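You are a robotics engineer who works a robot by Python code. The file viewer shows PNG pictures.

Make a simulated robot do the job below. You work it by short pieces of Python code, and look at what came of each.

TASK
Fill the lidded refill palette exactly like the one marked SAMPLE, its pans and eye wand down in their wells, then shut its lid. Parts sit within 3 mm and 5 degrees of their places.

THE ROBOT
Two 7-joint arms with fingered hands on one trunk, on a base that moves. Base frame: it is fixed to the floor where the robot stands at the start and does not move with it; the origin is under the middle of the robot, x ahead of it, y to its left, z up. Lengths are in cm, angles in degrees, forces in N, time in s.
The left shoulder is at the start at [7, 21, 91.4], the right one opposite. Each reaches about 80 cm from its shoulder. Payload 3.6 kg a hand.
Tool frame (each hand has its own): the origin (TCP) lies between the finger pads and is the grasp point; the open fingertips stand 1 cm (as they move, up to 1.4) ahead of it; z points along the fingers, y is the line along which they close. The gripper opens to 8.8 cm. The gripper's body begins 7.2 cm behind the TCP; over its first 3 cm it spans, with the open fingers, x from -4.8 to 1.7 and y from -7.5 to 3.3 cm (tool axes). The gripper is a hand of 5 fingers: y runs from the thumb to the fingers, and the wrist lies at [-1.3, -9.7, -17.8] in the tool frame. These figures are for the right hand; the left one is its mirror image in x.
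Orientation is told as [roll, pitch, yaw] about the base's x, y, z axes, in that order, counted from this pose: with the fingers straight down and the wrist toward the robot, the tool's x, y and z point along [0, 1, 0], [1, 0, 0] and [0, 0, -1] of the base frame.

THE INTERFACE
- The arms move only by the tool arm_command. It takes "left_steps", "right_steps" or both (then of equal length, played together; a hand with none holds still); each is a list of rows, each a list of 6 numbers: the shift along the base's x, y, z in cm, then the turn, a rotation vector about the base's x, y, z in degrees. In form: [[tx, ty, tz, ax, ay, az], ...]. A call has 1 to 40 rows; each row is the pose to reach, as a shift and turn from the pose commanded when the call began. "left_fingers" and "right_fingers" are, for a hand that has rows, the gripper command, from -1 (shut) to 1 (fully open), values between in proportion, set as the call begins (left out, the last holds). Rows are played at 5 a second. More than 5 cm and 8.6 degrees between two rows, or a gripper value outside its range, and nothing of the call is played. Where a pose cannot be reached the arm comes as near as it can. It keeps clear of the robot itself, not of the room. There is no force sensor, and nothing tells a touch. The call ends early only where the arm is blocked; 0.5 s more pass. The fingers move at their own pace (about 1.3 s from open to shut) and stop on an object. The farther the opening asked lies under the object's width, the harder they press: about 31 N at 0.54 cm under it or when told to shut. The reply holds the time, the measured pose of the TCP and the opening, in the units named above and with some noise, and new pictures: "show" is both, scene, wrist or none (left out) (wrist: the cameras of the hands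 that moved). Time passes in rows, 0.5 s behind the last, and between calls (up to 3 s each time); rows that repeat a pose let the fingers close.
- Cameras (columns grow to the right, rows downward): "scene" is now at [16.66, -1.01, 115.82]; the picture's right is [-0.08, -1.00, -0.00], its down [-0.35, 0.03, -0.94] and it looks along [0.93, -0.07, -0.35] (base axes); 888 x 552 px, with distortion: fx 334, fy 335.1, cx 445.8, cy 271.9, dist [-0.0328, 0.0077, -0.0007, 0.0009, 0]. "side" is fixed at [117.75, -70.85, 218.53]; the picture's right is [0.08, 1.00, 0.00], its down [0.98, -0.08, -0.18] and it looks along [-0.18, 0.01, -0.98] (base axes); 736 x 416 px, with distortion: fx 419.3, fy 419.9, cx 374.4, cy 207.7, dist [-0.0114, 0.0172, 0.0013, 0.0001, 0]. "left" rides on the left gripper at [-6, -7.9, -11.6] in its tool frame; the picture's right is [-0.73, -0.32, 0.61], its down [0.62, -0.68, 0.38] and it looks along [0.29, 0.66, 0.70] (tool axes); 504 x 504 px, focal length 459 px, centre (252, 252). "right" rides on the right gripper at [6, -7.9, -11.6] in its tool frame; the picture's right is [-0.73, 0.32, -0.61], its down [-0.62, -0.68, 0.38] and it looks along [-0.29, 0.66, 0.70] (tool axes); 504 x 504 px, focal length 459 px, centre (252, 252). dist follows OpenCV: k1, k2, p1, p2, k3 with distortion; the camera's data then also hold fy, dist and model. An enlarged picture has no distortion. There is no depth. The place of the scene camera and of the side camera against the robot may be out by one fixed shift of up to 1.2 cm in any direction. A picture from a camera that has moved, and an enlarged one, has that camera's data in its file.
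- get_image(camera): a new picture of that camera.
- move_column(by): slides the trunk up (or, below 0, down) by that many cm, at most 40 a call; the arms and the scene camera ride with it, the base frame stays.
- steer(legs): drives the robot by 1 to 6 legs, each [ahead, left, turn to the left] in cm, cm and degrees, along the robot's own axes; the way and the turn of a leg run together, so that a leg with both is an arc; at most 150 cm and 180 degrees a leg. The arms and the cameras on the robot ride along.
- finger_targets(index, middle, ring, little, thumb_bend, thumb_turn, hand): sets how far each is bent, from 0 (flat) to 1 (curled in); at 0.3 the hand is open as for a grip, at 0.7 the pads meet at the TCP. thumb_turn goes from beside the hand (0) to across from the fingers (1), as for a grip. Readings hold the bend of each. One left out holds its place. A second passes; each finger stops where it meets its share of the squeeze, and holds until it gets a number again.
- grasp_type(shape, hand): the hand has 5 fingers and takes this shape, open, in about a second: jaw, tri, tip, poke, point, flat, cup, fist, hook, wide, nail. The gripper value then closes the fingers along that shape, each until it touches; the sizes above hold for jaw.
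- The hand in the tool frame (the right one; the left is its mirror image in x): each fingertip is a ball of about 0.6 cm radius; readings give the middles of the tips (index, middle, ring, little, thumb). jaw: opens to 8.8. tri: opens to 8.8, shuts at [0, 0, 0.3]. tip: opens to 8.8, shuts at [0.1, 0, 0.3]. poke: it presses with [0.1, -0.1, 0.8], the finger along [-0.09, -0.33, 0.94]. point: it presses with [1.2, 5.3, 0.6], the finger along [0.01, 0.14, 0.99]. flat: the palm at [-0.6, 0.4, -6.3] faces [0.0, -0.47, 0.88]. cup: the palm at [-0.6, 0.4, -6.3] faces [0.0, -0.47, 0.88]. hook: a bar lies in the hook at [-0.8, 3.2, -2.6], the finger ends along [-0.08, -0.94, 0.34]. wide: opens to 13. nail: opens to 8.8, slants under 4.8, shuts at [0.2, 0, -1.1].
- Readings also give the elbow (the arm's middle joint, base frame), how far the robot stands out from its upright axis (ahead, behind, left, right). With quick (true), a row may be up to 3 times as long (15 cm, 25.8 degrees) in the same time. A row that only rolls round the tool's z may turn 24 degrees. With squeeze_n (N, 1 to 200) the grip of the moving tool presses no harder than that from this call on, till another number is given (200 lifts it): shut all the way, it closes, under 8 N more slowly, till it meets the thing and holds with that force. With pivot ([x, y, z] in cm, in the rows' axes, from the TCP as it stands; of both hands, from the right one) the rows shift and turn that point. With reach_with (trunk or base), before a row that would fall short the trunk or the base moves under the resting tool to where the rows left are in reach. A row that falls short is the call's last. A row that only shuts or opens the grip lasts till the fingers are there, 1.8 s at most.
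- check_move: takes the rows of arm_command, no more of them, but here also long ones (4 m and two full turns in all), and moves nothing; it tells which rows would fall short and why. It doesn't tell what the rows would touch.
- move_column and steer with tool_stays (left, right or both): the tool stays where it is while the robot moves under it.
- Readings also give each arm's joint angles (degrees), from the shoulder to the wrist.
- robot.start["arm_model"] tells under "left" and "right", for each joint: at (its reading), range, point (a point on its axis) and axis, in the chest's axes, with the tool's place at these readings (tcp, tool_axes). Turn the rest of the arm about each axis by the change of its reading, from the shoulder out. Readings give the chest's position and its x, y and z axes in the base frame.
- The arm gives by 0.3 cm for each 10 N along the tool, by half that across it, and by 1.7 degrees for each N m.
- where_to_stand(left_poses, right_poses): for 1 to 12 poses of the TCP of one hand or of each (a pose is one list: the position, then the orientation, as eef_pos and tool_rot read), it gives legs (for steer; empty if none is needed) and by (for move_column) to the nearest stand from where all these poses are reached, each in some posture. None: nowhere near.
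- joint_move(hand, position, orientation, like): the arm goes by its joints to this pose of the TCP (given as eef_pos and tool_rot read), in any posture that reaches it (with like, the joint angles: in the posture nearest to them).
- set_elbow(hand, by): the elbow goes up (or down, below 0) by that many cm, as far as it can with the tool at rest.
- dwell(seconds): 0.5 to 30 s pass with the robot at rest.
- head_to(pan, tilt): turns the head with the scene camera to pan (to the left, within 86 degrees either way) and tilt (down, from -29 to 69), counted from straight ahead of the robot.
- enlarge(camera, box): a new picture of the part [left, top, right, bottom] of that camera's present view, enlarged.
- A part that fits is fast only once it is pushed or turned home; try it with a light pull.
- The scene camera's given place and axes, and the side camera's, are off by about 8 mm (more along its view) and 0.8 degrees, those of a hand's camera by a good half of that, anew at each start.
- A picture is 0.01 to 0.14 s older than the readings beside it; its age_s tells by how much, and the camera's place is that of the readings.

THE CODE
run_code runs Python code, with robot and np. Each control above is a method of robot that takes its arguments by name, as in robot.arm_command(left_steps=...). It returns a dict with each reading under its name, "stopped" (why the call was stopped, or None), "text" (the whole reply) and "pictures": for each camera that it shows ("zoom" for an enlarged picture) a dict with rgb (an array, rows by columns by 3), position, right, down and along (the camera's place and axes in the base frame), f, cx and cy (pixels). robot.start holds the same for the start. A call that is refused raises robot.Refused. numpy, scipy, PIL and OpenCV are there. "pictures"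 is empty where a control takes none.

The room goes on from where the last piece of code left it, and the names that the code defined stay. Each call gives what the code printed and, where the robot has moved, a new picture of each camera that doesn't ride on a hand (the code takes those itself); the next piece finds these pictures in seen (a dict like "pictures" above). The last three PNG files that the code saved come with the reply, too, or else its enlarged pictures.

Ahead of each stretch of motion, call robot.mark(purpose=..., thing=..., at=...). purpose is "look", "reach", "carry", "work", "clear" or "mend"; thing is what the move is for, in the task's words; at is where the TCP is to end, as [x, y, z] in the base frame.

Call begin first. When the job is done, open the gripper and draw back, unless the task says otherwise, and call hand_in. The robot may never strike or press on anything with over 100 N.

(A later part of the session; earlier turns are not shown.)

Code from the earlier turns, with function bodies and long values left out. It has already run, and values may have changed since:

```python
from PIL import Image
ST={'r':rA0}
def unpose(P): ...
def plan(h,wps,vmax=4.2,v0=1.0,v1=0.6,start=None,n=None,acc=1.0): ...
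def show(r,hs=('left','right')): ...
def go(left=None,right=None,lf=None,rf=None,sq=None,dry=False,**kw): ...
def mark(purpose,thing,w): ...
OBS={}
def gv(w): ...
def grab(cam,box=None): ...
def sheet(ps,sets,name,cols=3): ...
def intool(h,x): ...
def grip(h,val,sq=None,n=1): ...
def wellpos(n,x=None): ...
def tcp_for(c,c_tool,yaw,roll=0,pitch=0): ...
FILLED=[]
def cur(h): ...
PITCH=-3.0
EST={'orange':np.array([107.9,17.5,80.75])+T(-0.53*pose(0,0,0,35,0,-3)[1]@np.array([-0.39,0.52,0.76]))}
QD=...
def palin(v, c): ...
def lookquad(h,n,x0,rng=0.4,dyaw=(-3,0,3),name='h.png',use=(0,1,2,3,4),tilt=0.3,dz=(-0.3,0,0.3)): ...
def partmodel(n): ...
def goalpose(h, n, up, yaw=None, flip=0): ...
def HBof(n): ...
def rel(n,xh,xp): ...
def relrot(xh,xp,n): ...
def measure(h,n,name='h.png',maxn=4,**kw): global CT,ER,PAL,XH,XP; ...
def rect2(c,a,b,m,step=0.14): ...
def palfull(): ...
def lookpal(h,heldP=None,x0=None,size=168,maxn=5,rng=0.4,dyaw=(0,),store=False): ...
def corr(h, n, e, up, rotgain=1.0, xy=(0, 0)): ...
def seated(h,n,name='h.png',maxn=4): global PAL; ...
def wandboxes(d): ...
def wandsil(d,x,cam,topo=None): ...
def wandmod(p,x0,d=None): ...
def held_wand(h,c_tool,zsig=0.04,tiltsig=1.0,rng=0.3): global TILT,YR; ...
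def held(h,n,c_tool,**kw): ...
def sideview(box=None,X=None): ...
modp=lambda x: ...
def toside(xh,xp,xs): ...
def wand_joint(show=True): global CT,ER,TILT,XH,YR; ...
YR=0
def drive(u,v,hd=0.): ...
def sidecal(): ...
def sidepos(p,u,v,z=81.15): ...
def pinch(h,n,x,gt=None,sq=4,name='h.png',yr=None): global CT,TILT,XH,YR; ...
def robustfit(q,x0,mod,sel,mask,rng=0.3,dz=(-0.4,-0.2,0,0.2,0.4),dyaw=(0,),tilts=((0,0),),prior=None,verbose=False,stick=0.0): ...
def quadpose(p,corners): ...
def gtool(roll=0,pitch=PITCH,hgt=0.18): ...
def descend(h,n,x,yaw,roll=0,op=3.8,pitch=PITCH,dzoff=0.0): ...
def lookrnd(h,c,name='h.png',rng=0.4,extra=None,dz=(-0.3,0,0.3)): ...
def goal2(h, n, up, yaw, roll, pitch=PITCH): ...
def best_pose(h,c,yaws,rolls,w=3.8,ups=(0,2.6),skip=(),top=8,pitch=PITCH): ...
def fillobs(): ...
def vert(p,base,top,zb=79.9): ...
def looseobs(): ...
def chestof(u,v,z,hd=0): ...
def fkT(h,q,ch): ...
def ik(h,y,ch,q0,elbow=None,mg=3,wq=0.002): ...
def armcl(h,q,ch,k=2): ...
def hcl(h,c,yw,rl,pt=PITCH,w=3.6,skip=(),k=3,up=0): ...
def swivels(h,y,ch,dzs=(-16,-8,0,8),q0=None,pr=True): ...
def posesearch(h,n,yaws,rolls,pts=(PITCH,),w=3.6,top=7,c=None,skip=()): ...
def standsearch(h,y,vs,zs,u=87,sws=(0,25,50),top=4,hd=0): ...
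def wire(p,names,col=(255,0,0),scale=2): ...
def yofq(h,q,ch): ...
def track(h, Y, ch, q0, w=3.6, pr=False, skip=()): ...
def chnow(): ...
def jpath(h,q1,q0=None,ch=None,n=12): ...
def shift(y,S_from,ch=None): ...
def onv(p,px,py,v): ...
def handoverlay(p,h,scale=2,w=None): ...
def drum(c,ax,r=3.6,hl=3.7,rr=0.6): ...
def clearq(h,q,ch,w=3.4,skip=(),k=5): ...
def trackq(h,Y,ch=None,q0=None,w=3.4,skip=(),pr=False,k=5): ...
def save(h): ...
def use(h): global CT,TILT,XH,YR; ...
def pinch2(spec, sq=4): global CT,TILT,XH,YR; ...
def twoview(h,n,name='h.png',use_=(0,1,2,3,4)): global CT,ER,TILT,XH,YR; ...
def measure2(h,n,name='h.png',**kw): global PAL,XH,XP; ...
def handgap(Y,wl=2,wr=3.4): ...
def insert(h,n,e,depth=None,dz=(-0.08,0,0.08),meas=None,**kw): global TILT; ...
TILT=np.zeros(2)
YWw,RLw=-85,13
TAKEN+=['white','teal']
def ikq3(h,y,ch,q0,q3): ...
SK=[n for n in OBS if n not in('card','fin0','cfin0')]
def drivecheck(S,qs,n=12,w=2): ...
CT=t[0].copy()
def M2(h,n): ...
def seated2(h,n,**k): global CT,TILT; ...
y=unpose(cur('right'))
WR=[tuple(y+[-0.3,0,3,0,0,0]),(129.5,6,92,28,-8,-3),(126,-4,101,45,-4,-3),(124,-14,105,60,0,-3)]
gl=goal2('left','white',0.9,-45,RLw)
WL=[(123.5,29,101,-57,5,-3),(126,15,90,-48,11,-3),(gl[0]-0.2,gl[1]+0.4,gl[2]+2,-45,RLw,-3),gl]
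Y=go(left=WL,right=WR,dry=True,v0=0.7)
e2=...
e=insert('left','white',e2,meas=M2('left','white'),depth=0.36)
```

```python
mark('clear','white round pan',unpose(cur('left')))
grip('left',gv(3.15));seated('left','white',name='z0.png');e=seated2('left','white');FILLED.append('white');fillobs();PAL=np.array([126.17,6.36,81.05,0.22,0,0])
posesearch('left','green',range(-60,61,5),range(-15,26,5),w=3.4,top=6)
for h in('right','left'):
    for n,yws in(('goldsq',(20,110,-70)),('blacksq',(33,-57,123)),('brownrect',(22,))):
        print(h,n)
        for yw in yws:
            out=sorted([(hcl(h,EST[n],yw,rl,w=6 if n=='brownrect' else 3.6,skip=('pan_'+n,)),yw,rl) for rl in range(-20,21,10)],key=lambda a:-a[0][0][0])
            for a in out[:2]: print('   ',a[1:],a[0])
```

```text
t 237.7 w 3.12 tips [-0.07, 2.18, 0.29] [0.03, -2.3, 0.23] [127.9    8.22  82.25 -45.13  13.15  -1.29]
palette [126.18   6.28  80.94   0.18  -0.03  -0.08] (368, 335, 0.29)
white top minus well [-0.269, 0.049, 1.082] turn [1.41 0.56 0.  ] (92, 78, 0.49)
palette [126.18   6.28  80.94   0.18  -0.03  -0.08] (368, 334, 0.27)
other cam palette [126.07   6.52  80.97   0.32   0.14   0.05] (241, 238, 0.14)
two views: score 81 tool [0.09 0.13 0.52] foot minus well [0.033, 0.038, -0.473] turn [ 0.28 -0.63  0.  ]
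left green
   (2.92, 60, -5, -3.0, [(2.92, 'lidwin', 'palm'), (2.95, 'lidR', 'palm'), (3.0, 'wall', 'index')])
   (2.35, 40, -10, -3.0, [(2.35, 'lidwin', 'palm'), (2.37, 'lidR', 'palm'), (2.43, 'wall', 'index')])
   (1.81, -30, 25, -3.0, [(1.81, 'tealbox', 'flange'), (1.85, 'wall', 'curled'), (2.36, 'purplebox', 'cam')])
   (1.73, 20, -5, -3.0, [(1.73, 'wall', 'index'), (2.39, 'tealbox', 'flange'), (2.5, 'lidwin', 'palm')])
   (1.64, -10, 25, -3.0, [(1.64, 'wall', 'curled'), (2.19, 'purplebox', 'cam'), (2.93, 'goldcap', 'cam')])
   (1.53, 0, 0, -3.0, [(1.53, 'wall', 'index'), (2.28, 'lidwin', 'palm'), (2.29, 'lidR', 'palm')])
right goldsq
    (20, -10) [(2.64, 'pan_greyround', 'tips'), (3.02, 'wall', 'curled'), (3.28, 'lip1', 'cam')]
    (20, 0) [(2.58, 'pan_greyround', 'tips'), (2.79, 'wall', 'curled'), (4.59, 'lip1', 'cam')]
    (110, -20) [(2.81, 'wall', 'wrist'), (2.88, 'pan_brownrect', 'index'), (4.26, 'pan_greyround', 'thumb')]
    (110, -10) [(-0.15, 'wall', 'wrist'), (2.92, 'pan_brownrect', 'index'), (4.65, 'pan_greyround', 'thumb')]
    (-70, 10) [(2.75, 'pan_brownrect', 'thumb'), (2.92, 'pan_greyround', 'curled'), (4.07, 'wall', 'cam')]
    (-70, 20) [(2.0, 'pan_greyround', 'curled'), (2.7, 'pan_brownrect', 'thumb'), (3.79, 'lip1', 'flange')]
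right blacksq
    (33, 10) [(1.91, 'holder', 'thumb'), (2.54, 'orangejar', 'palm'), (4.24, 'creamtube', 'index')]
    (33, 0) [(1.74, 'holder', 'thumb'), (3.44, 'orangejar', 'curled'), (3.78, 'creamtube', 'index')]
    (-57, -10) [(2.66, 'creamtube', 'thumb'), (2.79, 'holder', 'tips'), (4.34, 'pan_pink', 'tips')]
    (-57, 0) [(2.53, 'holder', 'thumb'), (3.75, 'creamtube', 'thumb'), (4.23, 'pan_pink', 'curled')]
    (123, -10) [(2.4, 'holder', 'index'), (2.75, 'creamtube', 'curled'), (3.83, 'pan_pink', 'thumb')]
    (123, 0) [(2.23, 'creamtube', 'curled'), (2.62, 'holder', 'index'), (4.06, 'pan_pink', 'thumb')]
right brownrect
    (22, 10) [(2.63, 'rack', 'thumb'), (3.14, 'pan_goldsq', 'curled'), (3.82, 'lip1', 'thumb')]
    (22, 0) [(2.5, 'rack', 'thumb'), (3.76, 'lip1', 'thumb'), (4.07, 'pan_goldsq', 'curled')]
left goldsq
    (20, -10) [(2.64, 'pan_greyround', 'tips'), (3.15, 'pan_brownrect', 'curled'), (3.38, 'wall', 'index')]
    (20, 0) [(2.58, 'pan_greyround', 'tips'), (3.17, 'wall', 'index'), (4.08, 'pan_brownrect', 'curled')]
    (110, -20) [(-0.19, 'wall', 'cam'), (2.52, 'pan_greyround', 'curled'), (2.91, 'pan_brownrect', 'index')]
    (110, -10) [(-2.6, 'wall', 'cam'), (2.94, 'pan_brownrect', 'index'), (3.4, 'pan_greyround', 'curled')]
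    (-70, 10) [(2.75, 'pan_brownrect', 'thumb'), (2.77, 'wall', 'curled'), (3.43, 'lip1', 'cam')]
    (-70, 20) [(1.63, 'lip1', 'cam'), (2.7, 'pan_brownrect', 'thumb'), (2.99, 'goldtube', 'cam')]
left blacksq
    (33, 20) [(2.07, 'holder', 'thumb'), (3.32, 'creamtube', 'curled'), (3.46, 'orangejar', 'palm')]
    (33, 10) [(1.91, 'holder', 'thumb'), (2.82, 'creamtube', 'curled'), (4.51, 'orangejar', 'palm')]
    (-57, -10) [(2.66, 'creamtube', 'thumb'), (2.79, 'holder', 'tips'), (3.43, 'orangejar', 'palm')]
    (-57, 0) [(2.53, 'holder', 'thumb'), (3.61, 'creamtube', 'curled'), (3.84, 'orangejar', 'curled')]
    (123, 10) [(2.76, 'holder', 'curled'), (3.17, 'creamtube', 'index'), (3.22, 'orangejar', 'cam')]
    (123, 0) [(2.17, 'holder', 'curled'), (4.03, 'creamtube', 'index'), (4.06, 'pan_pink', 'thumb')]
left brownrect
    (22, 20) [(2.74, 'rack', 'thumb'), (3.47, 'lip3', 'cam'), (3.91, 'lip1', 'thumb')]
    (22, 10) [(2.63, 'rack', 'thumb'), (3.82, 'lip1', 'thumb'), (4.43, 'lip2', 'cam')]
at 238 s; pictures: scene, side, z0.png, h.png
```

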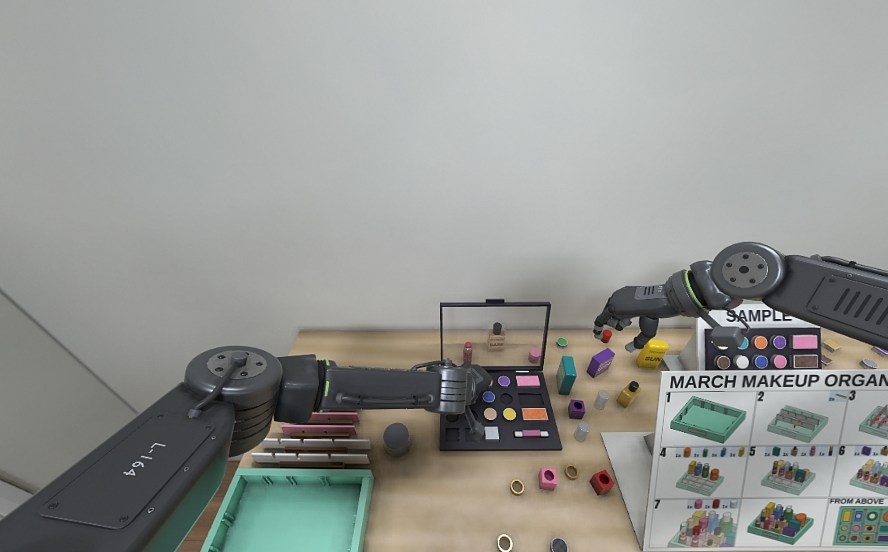

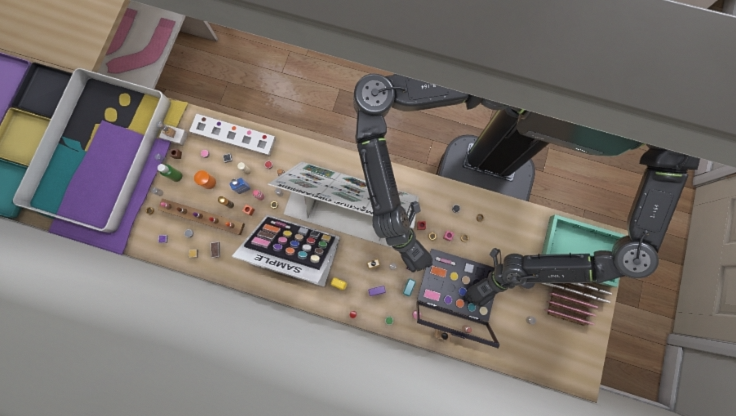

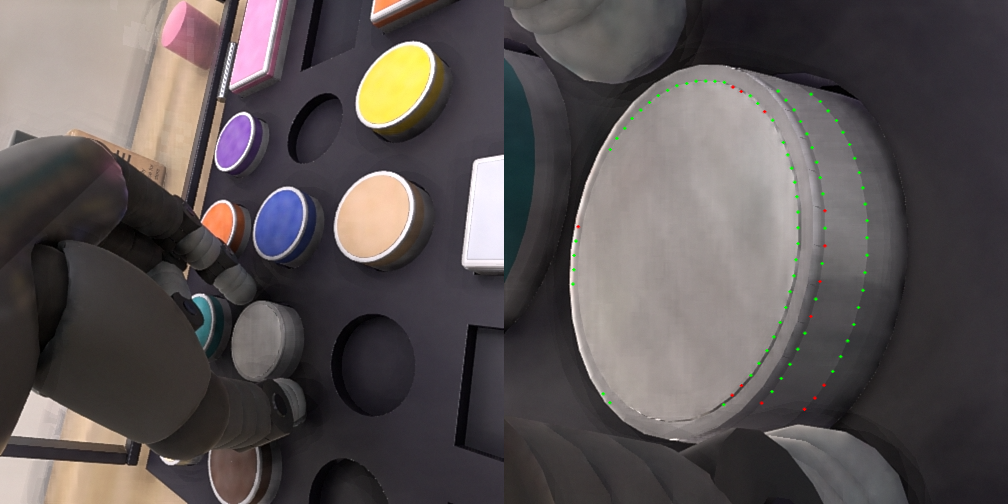

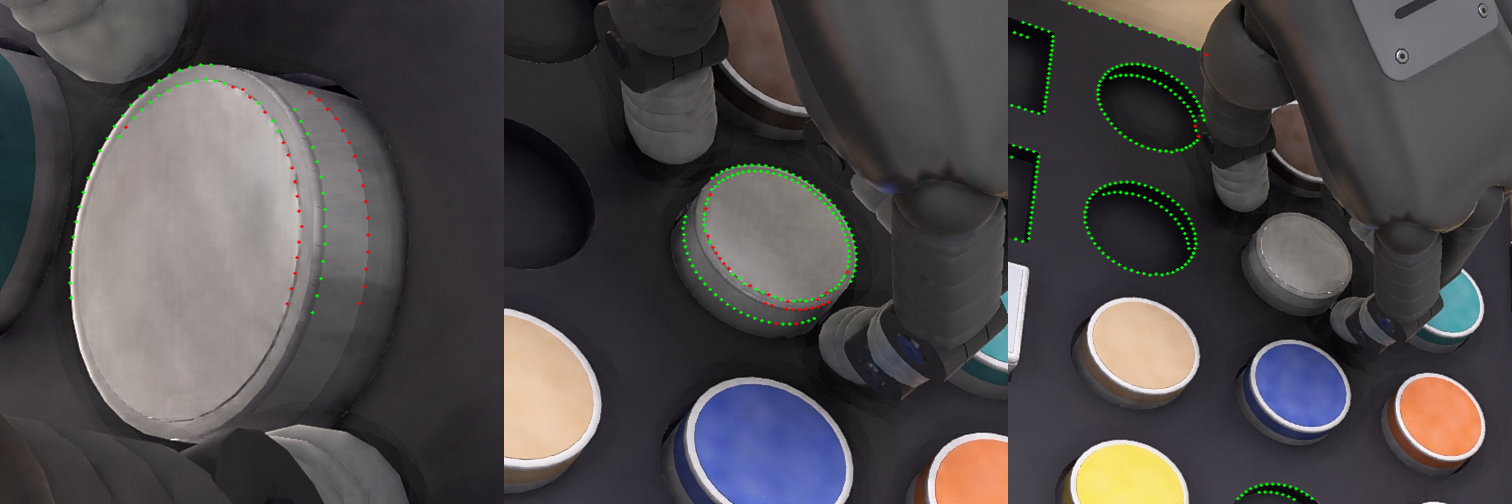

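```python
y=unpose(cur('left'));yr_=unpose(cur('right'))
for vv in (-46,-52):
  S2=chestof(86.7,vv,125.7)
  for YWg,RLg in ((20,5),(35,5),(45,3),(0,8),(-20,15)):
    yg=np.array(tcp_for(EST['green'],gtool(RLg),YWg,RLg,PITCH));PL=(139,-18,104,YWg,RLg,-3)
    WL=[tuple(y+[0,0.1,2.8,0,0,0]),(127,16,92,-38,11,-3),shift(PL,S2)]
    ql=np.array(ST['r']['left_joint angles'],float)
    for yy in plan('left',WL,v0=0.7): ql,er=ik('left',yy,chnow(),ql,mg=0.8)
    print(vv,YWg,RLg,ql.round(0),round(er,2));trackq('left',plan('left',[tuple(yg+[-0.6,-1.5,12,0,0,0]),tuple(yg+[0,0,2.4,0,0,0]),tuple(yg)],start=np.array(PL,float),vmax=3.4),S2,ql,skip=('pan_green',),k=4)
  ygs=np.array(tcp_for(EST['goldsq'],gtool(0),20,0,PITCH))
  trackq('right',plan('right',[(140,-82,94,30,0,-3),tuple(ygs+[0,0,2.4,0,0,0]),tuple(ygs)],start=np.array(shift(yr_,chnow(),S2)),vmax=3.4),S2,skip=('pan_goldsq',),k=4)
```

```text
-46 20 5 [ 89.  62. -97. 118.  45. -80.  82.] 0.0
left 11 worst [(1.52, 'wall', 'index', 8), (3.5, 'table', 'curled', 10), (3.7, 'tealbox', 'flange', 10), (3.81, 'lidwin', 'palm', 7)] end q [66, 46, -105, 83, 25, -53, 92] [115.  -5. 115.]
-46 35 5 [ 111.   52. -125.  115.   54.  -80.  104.] 0.0
left 11 worst [(1.74, 'wall', 'index', 8), (3.5, 'table', 'curled', 10), (3.62, 'lidwin', 'palm', 6), (3.64, 'lidR', 'palm', 6)] end q [80, 36, -129, 79, 38, -56, 114] [119.  -9. 119.]
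-46 45 3 [ 116.   46. -132.  113.   60.  -80.  115.] 0.0
left 11 worst [(1.96, 'wall', 'palm', 8), (3.24, 'lidwin', 'palm', 6), (3.25, 'lidR', 'palm', 6), (3.41, 'lidT', 'palm', 6)] end q [83, 31, -135, 77, 46, -58, 124] [121. -11. 120.]
-46 0 8 [ 90.  67. -99. 119.  47. -67.  61.] 0.0
left 11 worst [(1.52, 'wall', 'index', 8), (2.96, 'tealbox', 'flange', 10), (3.54, 'table', 'curled', 10), (3.76, 'lidR', 'palm', 7)] end q [65, 49, -104, 83, 23, -40, 75] [114.  -4. 116.]
-46 -20 15 [  93.   69. -103.  120.   49.  -56.   40.] 0.0
left 11 worst [(1.55, 'wall', 'curled', 8), (2.49, 'tealbox', 'flange', 10), (3.42, 'purplebox', 'cam', 10), (3.48, 'lidR', 'flange', 10)] end q [64, 51, -104, 83, 21, -30, 56] [113.  -3. 116.]
right 13 worst [(2.67, 'pan_greyround', 'tips', 12), (2.79, 'wall', 'curled', 10), (3.42, 'table', 'curled', 12), (4.59, 'lip1', 'cam', 12)] end q [69, 57, -112, 71, 113, -9, -25] [111. -91. 118.]
-52 20 5 [ 89.  70. -97. 116.  46. -73.  73.] 0.0
left 11 worst [(1.52, 'wall', 'index', 8), (3.5, 'table', 'curled', 10), (3.7, 'tealbox', 'flange', 10), (3.81, 'lidwin', 'palm', 7)] end q [65, 51, -104, 79, 27, -45, 87] [113.  -9. 116.]
-52 35 5 [ 102.   64. -113.  114.   49.  -80.   91.] 0.0
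left 11 worst [(1.74, 'wall', 'index', 8), (3.5, 'table', 'curled', 10), (3.62, 'lidwin', 'palm', 6), (3.64, 'lidR', 'palm', 6)] end q [74, 45, -119, 77, 34, -53, 105] [116. -11. 118.]
-52 45 3 [ 112.   58. -126.  112.   54.  -80.  105.] 0.0
left 11 worst [(1.96, 'wall', 'palm', 8), (3.24, 'lidwin', 'palm', 6), (3.25, 'lidR', 'palm', 6), (3.41, 'lidT', 'palm', 6)] end q [80, 40, -129, 75, 42, -54, 116] [118. -13. 120.]
-52 0 8 [  91.   74. -100.  116.   50.  -60.   52.] 0.0
left 11 worst [(1.52, 'wall', 'index', 8), (2.96, 'tealbox', 'flange', 10), (3.54, 'table', 'curled', 10), (3.76, 'lidR', 'palm', 7)] end q [64, 54, -104, 79, 27, -32, 68] [112.  -8. 116.]
-52 -20 15 [  94.   77. -104.  115.   55.  -50.   29.] 0.0
left 11 worst [(1.55, 'wall', 'curled', 8), (2.49, 'tealbox', 'flange', 10), (3.42, 'purplebox', 'cam', 10), (3.48, 'lidR', 'flange', 10)] end q [64, 56, -103, 78, 28, -21, 47] [111.  -7. 116.]
right 13 worst [(2.67, 'pan_greyround', 'tips', 12), (2.79, 'wall', 'curled', 10), (3.42, 'table', 'curled', 12), (4.59, 'lip1', 'cam', 12)] end q [70, 55, -113, 79, 56, -11, 35] [112. -96. 118.]
at 238 s; pictures: none, as the robot has not moved
```

```python
S2=chestof(86.7,-57,125.7);YWg,RLg=20,5
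yg=np.array(tcp_for(EST['green'],gtool(RLg),YWg,RLg,PITCH));PL=(139,-19,104,YWg-5,RLg,-3)
WL=[tuple(y+[0,0.1,2.8,0,0,0]),(126.5,17,92,-38,11,-3),(125,36,101,-10,7,-3),shift(PL,S2)];print(WL[-1])
Y=go(left=WL,dry=True,v0=0.7);ql=trackq('left',Y['left'],k=4)
qlg=trackq('left',plan('left',[tuple(yg+[-0.6,-1.5,12,0,0,0]),tuple(yg+[0,0,2.4,0,0,0]),tuple(yg)],start=np.array(PL,float),vmax=3.4),S2,ql,skip=('pan_green',),k=6)
print(clearq('left',qlg,S2,skip=SK,k=1))
qrg=trackq('right',plan('right',[(140,-84,94,30,0,-3),tuple(ygs+[0,0,2.4,0,0,0]),tuple(ygs)],start=np.array(shift(yr_,chnow(),S2)),vmax=3.4),S2,skip=('pan_goldsq',),k=4)
drivecheck(S2,{'left':ql,'right':np.array(ST['r']['right_joint angles'])},w=3.4)
for S in ((72,13),(72,17),(70,13)):
    S1=chestof(*S,125.7)
    g=tcp_for(wellpos('goldsq')+[0,0,0.9],gtool(0),0,0,PITCH);q,er=ikq3('right',g,S1,np.array([69,24,-115,101,16,-61,86.]),-112);print(S,q.round(0),round(er,2),clearq('right',q,S1,k=3))
    g=tcp_for(wellpos('green')+[0,0,0.9],gtool(RLg),-50,RLg,PITCH);q,er=ikq3('left',g,S1,np.array([69,24,-115,101,16,-61,86.]),-110);print('   ',q.round(0),round(er,2),clearq('left',q,S1,k=3))
```

```text
(np.float64(125.62070293331918), np.float64(50.841860063764045), np.float64(104.31), np.float64(15.0), np.float64(5.0), np.float64(-3.0))
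17 rows; every row is in reach
left 17 worst [(0.63, 'in_white', 'tips', 0), (1.09, 'in_blue', 'tips', 0), (1.11, 'in_brown', 'tips', 0), (1.28, 'in_teal', 'tips', 0)] end q [90, 76, -98, 113, 49, -64, 62] [ 91.  63. 126.]
left 11 worst [(1.52, 'wall', 'index', 8), (2.56, 'card', 'fore', 10), (3.5, 'table', 'curled', 10), (3.7, 'tealbox', 'flange', 10), (3.79, 'lidwin', 'palm', 6), (3.8, 'lidR', 'palm', 6)] end q [65, 54, -104, 74, 30, -38, 82] [112. -13. 116.]
[(2.56, 'card', 'fore')]
right 12 worst [(2.67, 'pan_greyround', 'tips', 11), (2.79, 'wall', 'curled', 9), (3.42, 'table', 'curled', 11), (4.59, 'lip1', 'cam', 11)] end q [66, 52, -106, 83, 40, -19, 49] [ 113. -100.  116.]
left while driving [(5.58, 'lidT', 'tips'), (5.74, 'lidtab', 'tips'), (5.92, 'lidT', 'tips')]
right while driving [(4.65, 'card', 'thumb'), (5.66, 'card', 'thumb'), (6.39, 'board', 'tips')]
(72, 13) [  67.   18. -112.   95.   20.  -70.  105.] 0.0 [(2.35, 'palette', 'curled'), (3.62, 'in_brown', 'index'), (4.22, 'table', 'curled')]
    [  69.   22. -110.   84.   35.  -30.   46.] 0.0 [(1.13, 'in_brown', 'tips'), (1.46, 'in_white', 'tips'), (2.43, 'palette', 'curled')]
(72, 17) [  67.   25. -112.  100.   17.  -68.  104.] 0.0 [(2.35, 'palette', 'curled'), (3.62, 'in_brown', 'index'), (4.22, 'table', 'curled')]
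    [  69.   15. -110.   80.   35.  -31.   48.] 0.0 [(1.13, 'in_brown', 'tips'), (1.46, 'in_white', 'tips'), (2.43, 'palette', 'curled')]
(70, 13) [  68.   17. -112.   91.   22.  -67.  104.] 0.0 [(2.35, 'palette', 'curled'), (3.62, 'in_brown', 'index'), (4.22, 'table', 'curled')]
    [  70.   20. -110.   79.   41.  -27.   41.] 0.0 [(1.13, 'in_brown', 'tips'), (1.46, 'in_white', 'tips'), (2.43, 'palette', 'curled')]
at 238 s; pictures: scene, side
```

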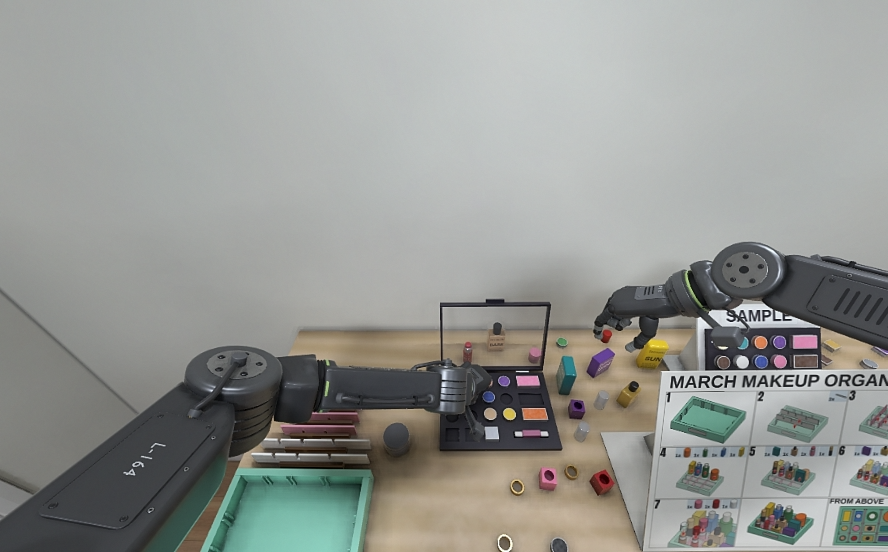

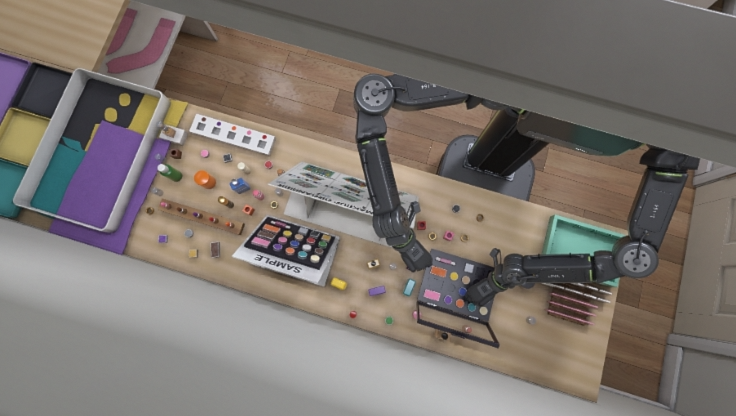

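```python
S2=chestof(86.7,-54,125.7)
WL=[tuple(y+[0,0.1,2.8,0,0,0]),(126.5,17,92,-38,11,-3),(125,34,101,-10,7,-3),shift(PL,S2)]
mark('reach','green round pan (left hand) and gold square pan (right hand)',yg)
go(left=WL,lf=gv(3.45),v0=0.7)
r=drive(86.7,-54);show(r)
pl_=grab('left');pr_=grab('right');ALL=[n for n in OBS if n not in('table','wall') and not n.startswith('in_')]
a=wire(pr_,ALL+['table'],scale=1.5);b=wire(pl_,ALL+['table'],scale=1.5);Image.fromarray(np.hstack([np.array(b),np.array(a)])).save('s2.png')
```

```text
left [125.53  48.03 104.34  15.06   5.17  -2.87] w 3.47 elbow [ 92.21  62.44 125.36] q [90.9, 73.4, -98.6, 115.9, 48.1, -68.2, 66.6]
t 241.6 chest [ 73.48  12.91 125.71] stopped None
leg [13.64, -66.88, 0.29] base [ 87.34 -53.19   0.  ] 0.59 t 245.5 None
left [139.16 -17.26 104.31  15.9    5.09  -2.78] w 3.47 elbow [105.33  -3.6  125.4 ] q [90.9, 73.4, -98.6, 115.9, 48.0, -68.2, 66.6]
right [138.39 -79.14 105.18  60.52   0.09  -3.05] w 3.33 elbow [ 108.15 -101.65  128.13] q [104.6, 68.8, -114.1, 101.6, 118.8, -45.1, -41.4]
t 245.5 chest [ 87.59 -53.18 125.7 ] stopped None
at 246 s; pictures: scene, side, s2.png
```

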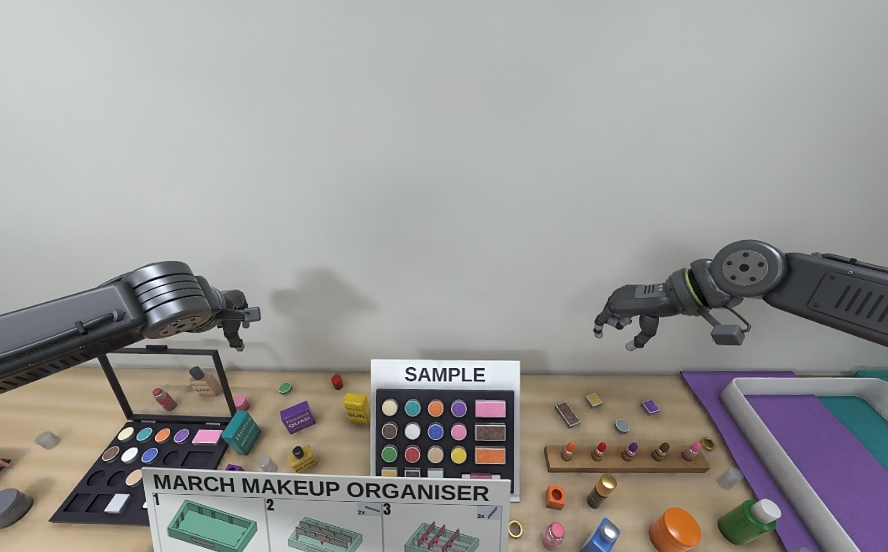

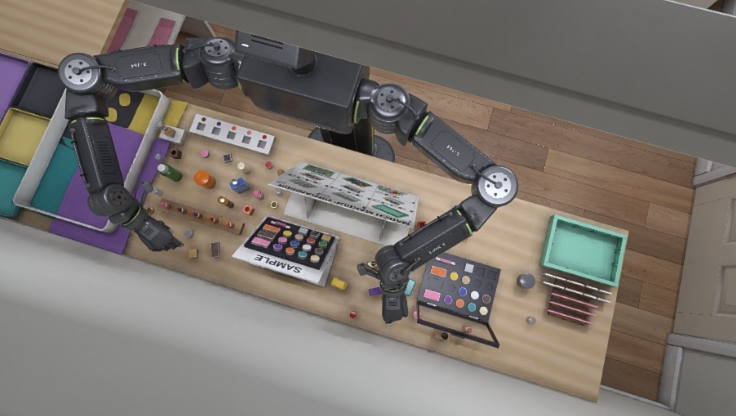

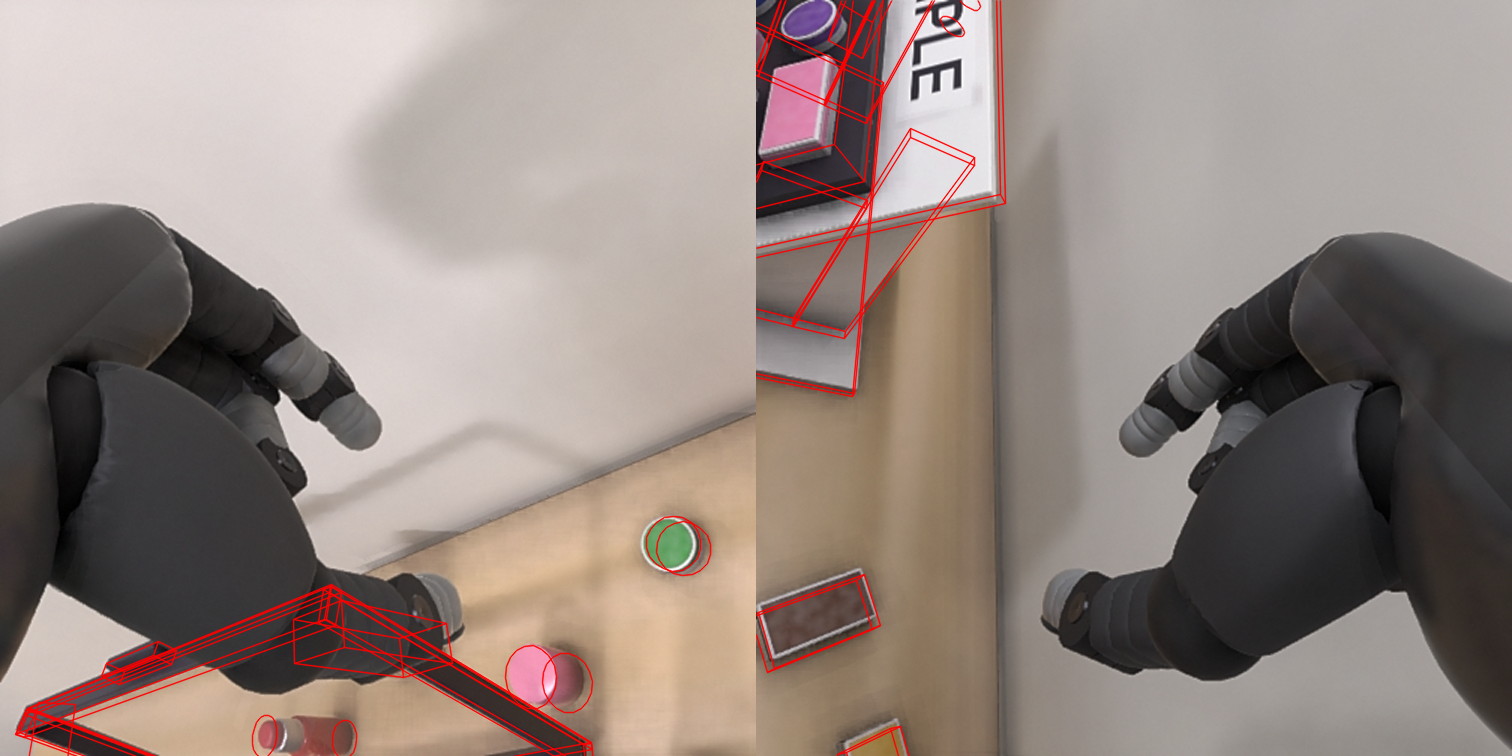

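```python
xg,q,s_=lookrnd('left',EST['green'],name=None,rng=0.5,dz=(0,))
xbr,q,s_=lookquad('right','brownrect',np.r_[EST['brownrect']+[0,0.3,0],22-90],rng=0.5,dz=(0,),name='z0.png')
print(QD)
EST['brownrect'][:2]=xbr[:2]
gs0=np.r_[EST['goldsq']+[-0.05,0.3,0],20]
yg=np.array(tcp_for(np.r_[xg[:2],81.2],gtool(RLg),YWg,RLg,PITCH));ygs=np.array(tcp_for(gs0,gtool(0),20,0,PITCH))
CL=[tuple(yg+[-0.8,-1.5,12,0,0,0]),tuple(yg+[-0.1,0,2.4,0,0,0])]
CR=[(140.5,-83,94,30,0,-3),tuple(ygs+[0,0,2.4,0,0,0])]
Y=go(left=CL,right=CR,dry=True,vmax=3.6,v1=0.5)
qr=trackq('right',Y['right'],skip=('pan_goldsq',));ql=trackq('left',Y['left'],skip=('pan_green',))
```

```text
round [143.96 -15.36  81.25   0.     0.32  -0.23] (180, 180, 0.16)
brownrect [138.9  -76.83  81.14 -67.42   0.24  -0.1 ] (147, 139, 0.16)
{'rect': {'a': 2.6, 'b': 5.0, 'i0': 0.15, 'i1': 0.03552307192587143, 'b0': 0.242455583555192, 'b1': 0.481698371049419, 'H': 1.2007829347460166}, 'sq': {'a': 2.6, 'b': 2.6, 'i0': 0.15, 'i1': 0.03552307192587143, 'b0': 0.242455583555192, 'b1': 0.481698371049419, 'H': 1.2007829347460166}}
12 rows; every row is in reach
right 12 worst [(2.84, 'wall', 'curled', 11), (3.6, 'pan_greyround', 'tips', 11), (5.39, 'pan_brownrect', 'tips', 11), (5.82, 'table', 'curled', 11), (6.94, 'lip1', 'cam', 11)] end q [71, 58, -111, 87, 48, -16, 42] [112. -99. 119.]
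left 12 worst [(1.56, 'wall', 'index', 10), (3.68, 'lidwin', 'palm', 11), (3.69, 'lidR', 'palm', 11), (3.94, 'lidT', 'palm', 7), (5.06, 'card', 'fore', 11)] end q [69, 55, -105, 84, 29, -46, 85] [112.  -8. 118.]
at 246 s; pictures: scene, side, z0.png
```

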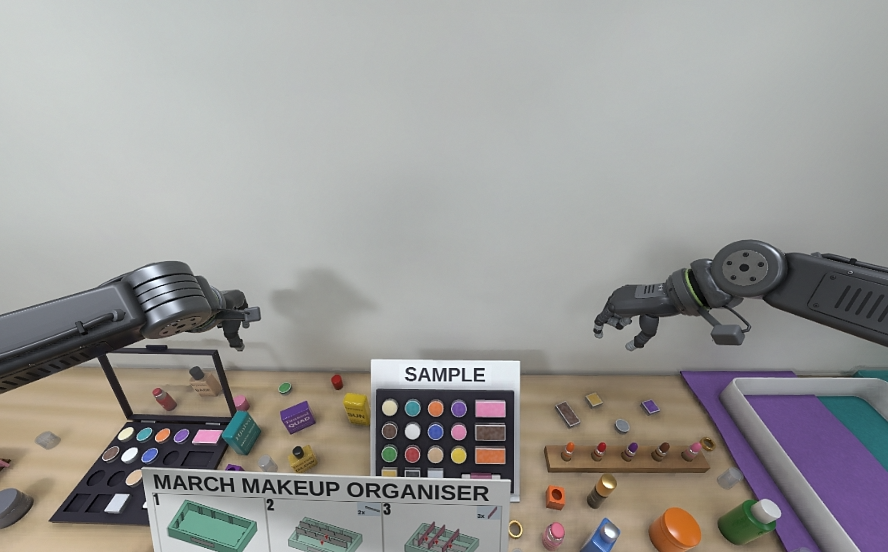

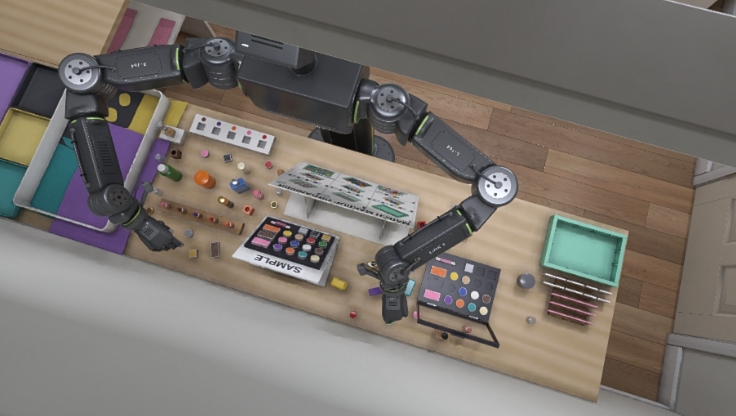

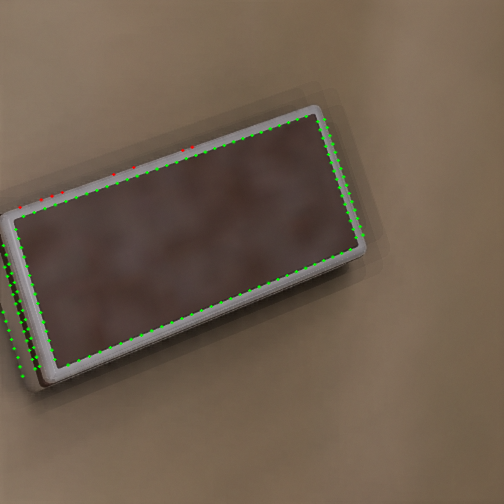

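```python
go(left=CL,right=CR,rf=gv(3.7),vmax=3.6,v1=0.5)
xg,q,s_=lookrnd('left',xg,name='z1.png');xq,q,s_=lookquad('right','goldsq',gs0,name=None);sheet([grab('right'),q],[[],s_],'z0.png')
for h,n in(('left','green'),('right','goldsq')): print(clearq(h,np.array(ST['r'][h+'_joint angles']),chnow(),skip=('pan_'+n,)))
pa=grab('side',[350,270,450,326]);Image.fromarray(pa['rgb']).save('s0.png')
```

```text
left [143.77 -15.57  84.04  20.09   4.99  -3.12] w 3.47 elbow [111.94  -8.48 117.66] q [67.4, 55.0, -103.7, 84.6, 27.9, -46.9, 85.1]
right [142.32 -83.43  83.78  20.12  -0.12  -2.67] w 3.94 elbow [111.76 -98.8  119.47] q [71.9, 58.3, -111.7, 86.8, 46.7, -16.5, 43.7]
t 248.6 chest [ 87.63 -53.25 125.9 ] stopped None
round [143.89 -15.44  81.34   0.     0.48  -0.2 ] (155, 152, 0.29)
goldsq [142.27 -83.3   81.19  18.79  -0.06   0.16] (143, 140, 0.09)
[(1.89, 'wall', 'index'), (3.75, 'lidwin', 'palm'), (3.77, 'lidR', 'palm'), (4.77, 'card', 'fore'), (4.83, 'lidT', 'palm')]
[(2.97, 'wall', 'curled'), (3.53, 'pan_greyround', 'tips'), (5.33, 'pan_brownrect', 'tips'), (5.82, 'table', 'curled'), (6.95, 'lip1', 'cam')]
at 249 s; pictures: scene, side, z1.png, z0.png, s0.png
```

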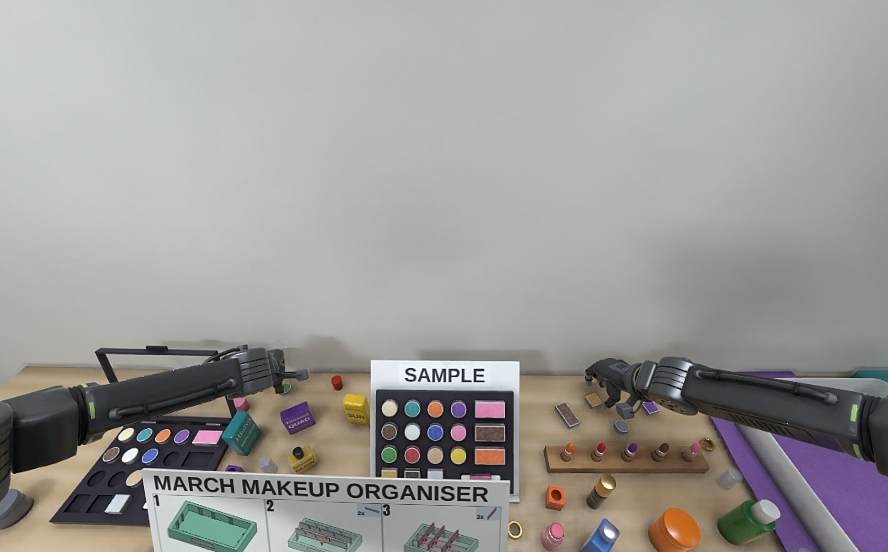

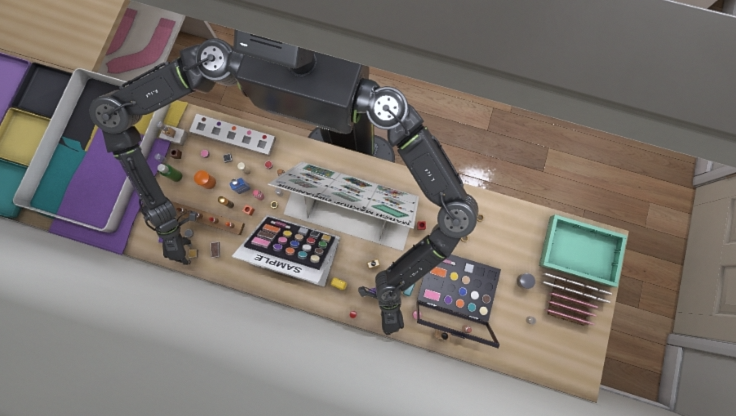

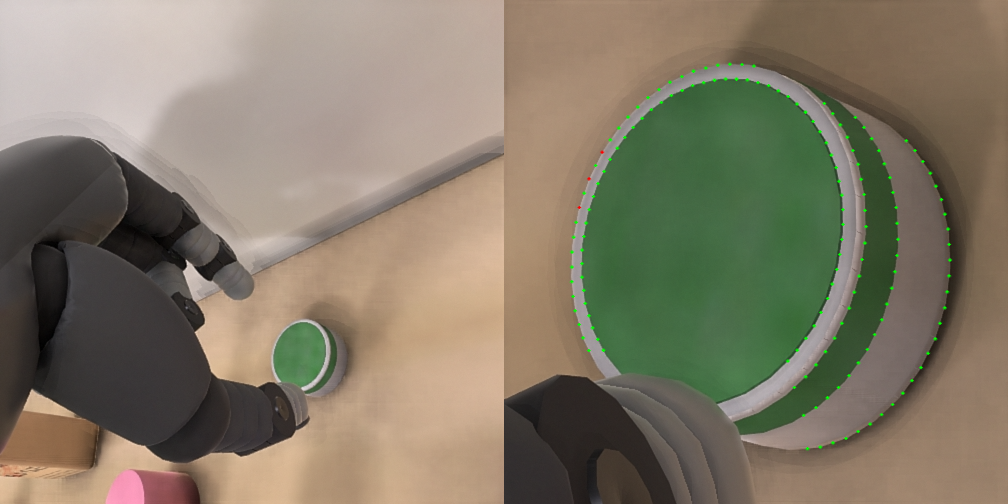

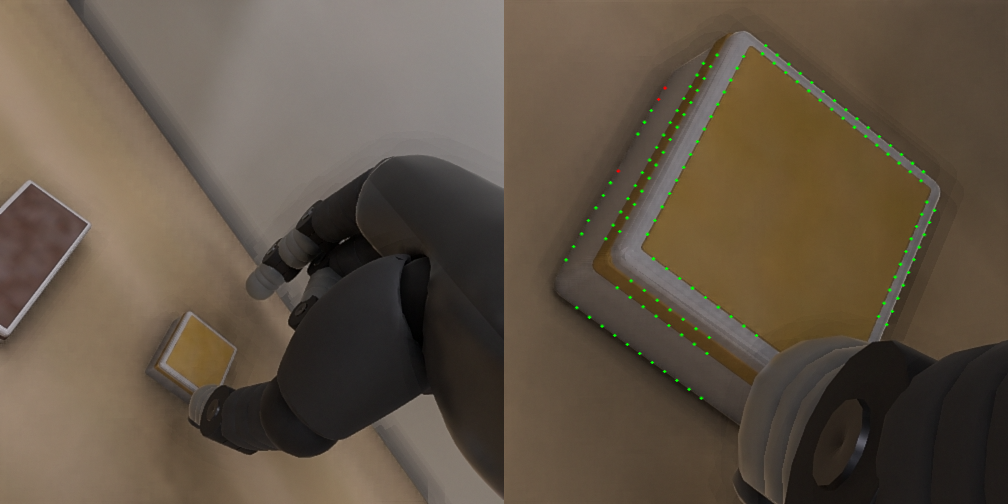

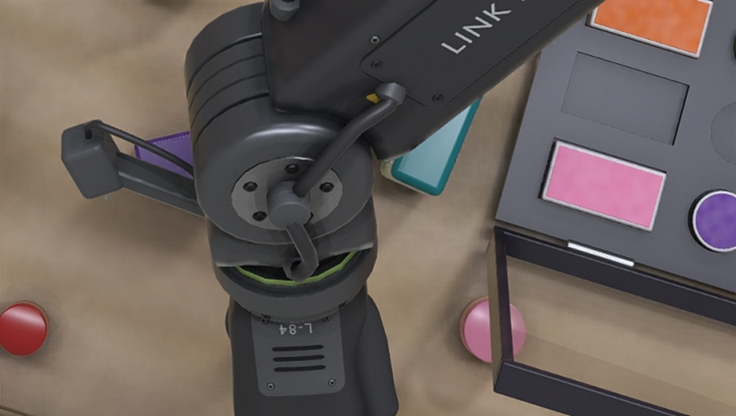

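```python
gtg=gtool(RLg);gtq=gtool(0)
yg=tcp_for(np.r_[xg[:2],81.3],gtg,YWg,RLg,PITCH);ygs=tcp_for(xq,gtq,xq[3],0,PITCH)
mark('reach','green round pan (left hand) and gold square pan (right hand)',ygs)
go(left=[yg],right=[ygs],v0=0.9,v1=0.4,acc=0.5)
xg,q1,s1_=lookrnd('left',xg,name=None,rng=0.25,dz=(-0.15,0,0.15));a=intool('left',xg)[0]-gtg
xq,q2,s2_=lookquad('right','goldsq',xq,dyaw=(0,),name=None,dz=(-0.1,0,0.1),rng=0.25);b=intool('right',xq)[0]-gtq;print(a,b)
sheet([q1,q2],[s1_,s2_],'z0.png')
if max(np.abs(a).max(),np.abs(b).max())<0.3: pinch2({'left':('green',xg,gtg),'right':('goldsq',xq,gtq)})
```

```text
left [143.93 -15.4   81.57  20.06   4.93  -3.04] w 3.47 elbow [112.35  -9.08 116.28] q [64.3, 52.5, -103.2, 79.9, 25.9, -44.2, 86.6]
right [142.32 -83.57  81.41  18.9    0.18  -3.34] w 3.94 elbow [111.75 -98.13 117.09] q [65.7, 56.7, -107.2, 83.3, 41.3, -15.1, 47.5]
t 250.6 chest [ 87.64 -53.25 125.9 ] stopped None
round [143.88 -15.44  81.31  -0.     0.37  -0.19] (164, 156, 0.31)
goldsq [142.3  -83.48  81.11  18.71   0.04   0.06] (160, 148, 0.15)
[-0.06 -0.07 -0.06] [ 0.09 -0.   -0.02]
left shift [-0.05 -0.08  0.06]
right shift [0.   0.09 0.  ]
left [143.88 -15.43  81.64  20.08   4.93  -3.01] w 2.24 tips [-0.1, 1.69, 0.3] [-0.03, -1.81, 0.33]
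held [143.91 -15.42  81.31  20.08  -0.12  -1.07] (120, 113, 0.32) tool [-0.04  0.02  0.33] yaw in hand 0.0
right [142.36 -83.48  81.44  18.97   0.12  -3.37] w 2.33 tips [0.04, 1.73, 0.29] [-0.06, -1.77, 0.25]
held [142.41 -83.42  81.13  18.54  -0.01  -0.01] (111, 107, 0.19) tool [0.04 0.05 0.32] yaw in hand -0.43
at 252 s; pictures: scene, side, z0.png, h.png
```

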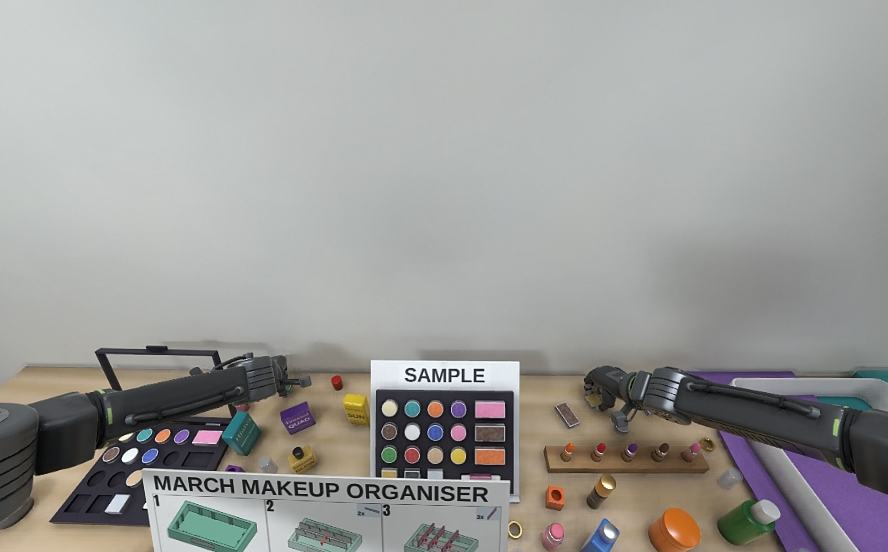

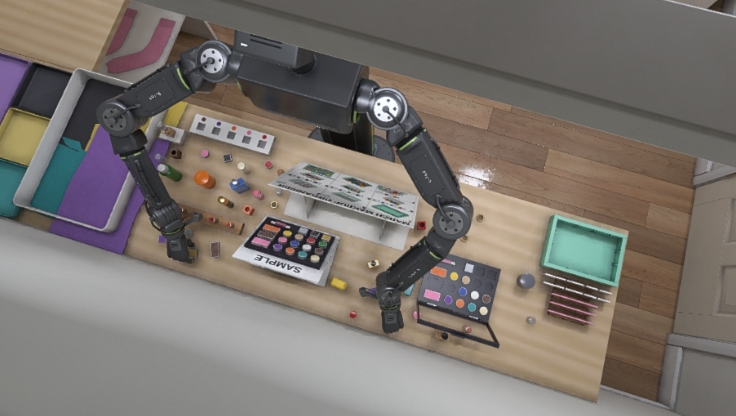

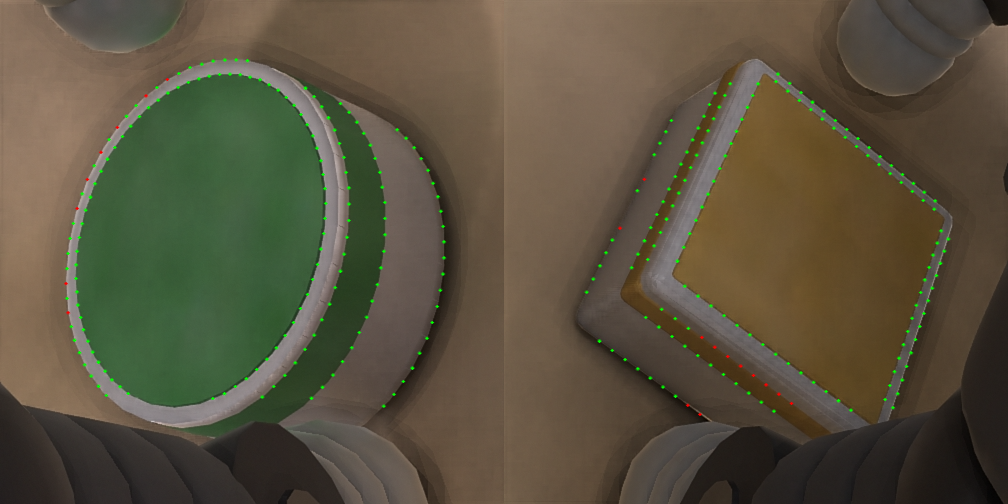

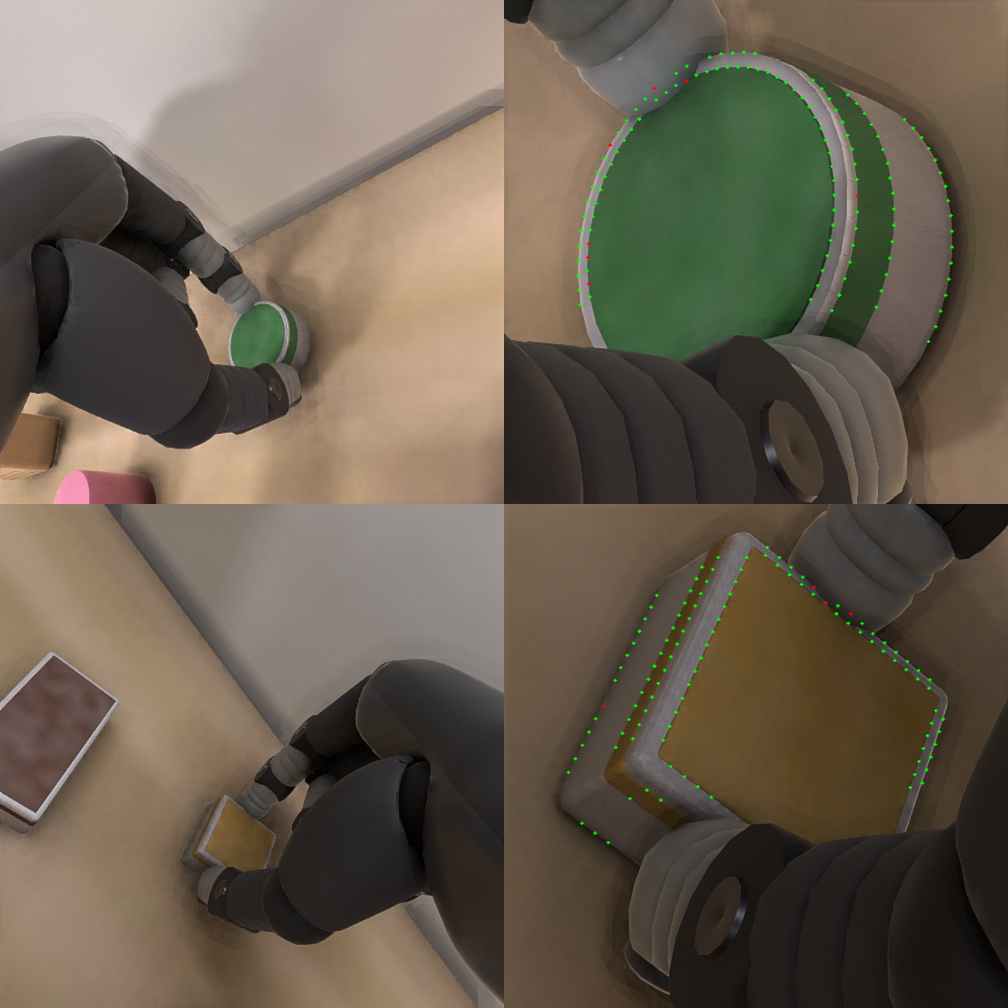

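```python
TAKEN+=['green','goldsq'];looseobs();yl_=unpose(cur('left'));yr_=unpose(cur('right'))
S1=chestof(72,13,125.8)
PLs=(115,35,104,-60,5,-3);PRs=(121,-2,106,10,0,-3)
WL=[tuple(yl_+[-0.1,-0.1,4,0,0,0]),tuple(yl_+[-1.2,-2,12,-3,0,0]),(137,-23,102,-10,5,-3),shift(PLs,S1)]
WR=[tuple(yr_+[-0.1,0,3,0,0,0]),(140,-81,94,17,0,-3),(137.5,-74,104,13,0,-3),shift(PRs,S1)]
print(WL[-1],WR[-1])
Y=go(left=WL,right=WR,dry=True,v0=0.7,acc=0.8)
ql=trackq('left',Y['left'],w=2.2,k=3);qr=trackq('right',Y['right'],w=2.2,k=3)
drivecheck(S1,{'left':ql,'right':qr})
use('right');gr=goal2('right','goldsq',-0.3,0.2-YR,0);trackq('right',plan('right',[(gr[0]-0.5,gr[1]-1,90,2,0,-3),gr],start=np.array(PRs,float)),S1,qr,w=3.3,skip=['in_'+n for n in FILLED])
```

```text
(np.float64(130.37754368829906), np.float64(-31.246381916100546), np.float64(104.10000000000001), np.float64(-60.0), np.float64(5.0), np.float64(-3.0)) (np.float64(136.37754368829906), np.float64(-68.24638191610055), np.float64(106.10000000000001), np.float64(10.0), np.float64(0.0), np.float64(-3.0))
19 rows; every row is in reach
left 19 worst [(1.84, 'wall', 'index', 0), (3.53, 'lidwin', 'palm', 2), (3.54, 'lidR', 'palm', 2)] end q [90, 77, -99, 126, 90, -43, -16] [103.  -3. 125.]
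right 19 worst [(2.77, 'wall', 'curled', 0), (3.54, 'pan_greyround', 'tips', 0), (3.87, 'table', 'curled', 0)] end q [93, 56, -99, 127, 50, -67, 71] [114. -98. 127.]
left while driving [(6.66, 'card', 'cam'), (6.85, 'card', 'cam'), (7.03, 'card', 'cam')]
right while driving [(4.94, 'card', 'thumb'), (5.34, 'card', 'thumb'), (6.45, 'board', 'tips')]
right 11 worst [(2.44, 'palette', 'curled', 10), (4.31, 'table', 'curled', 10), (7.31, 'jar', 'thumb', 10), (7.45, 'card', 'elbow', 10), (10.63, 'tray', 'cam', 10)] end q [65, 19, -110, 96, 18, -70, 103] [106. -15. 112.]
at 252 s; pictures: scene, side
```

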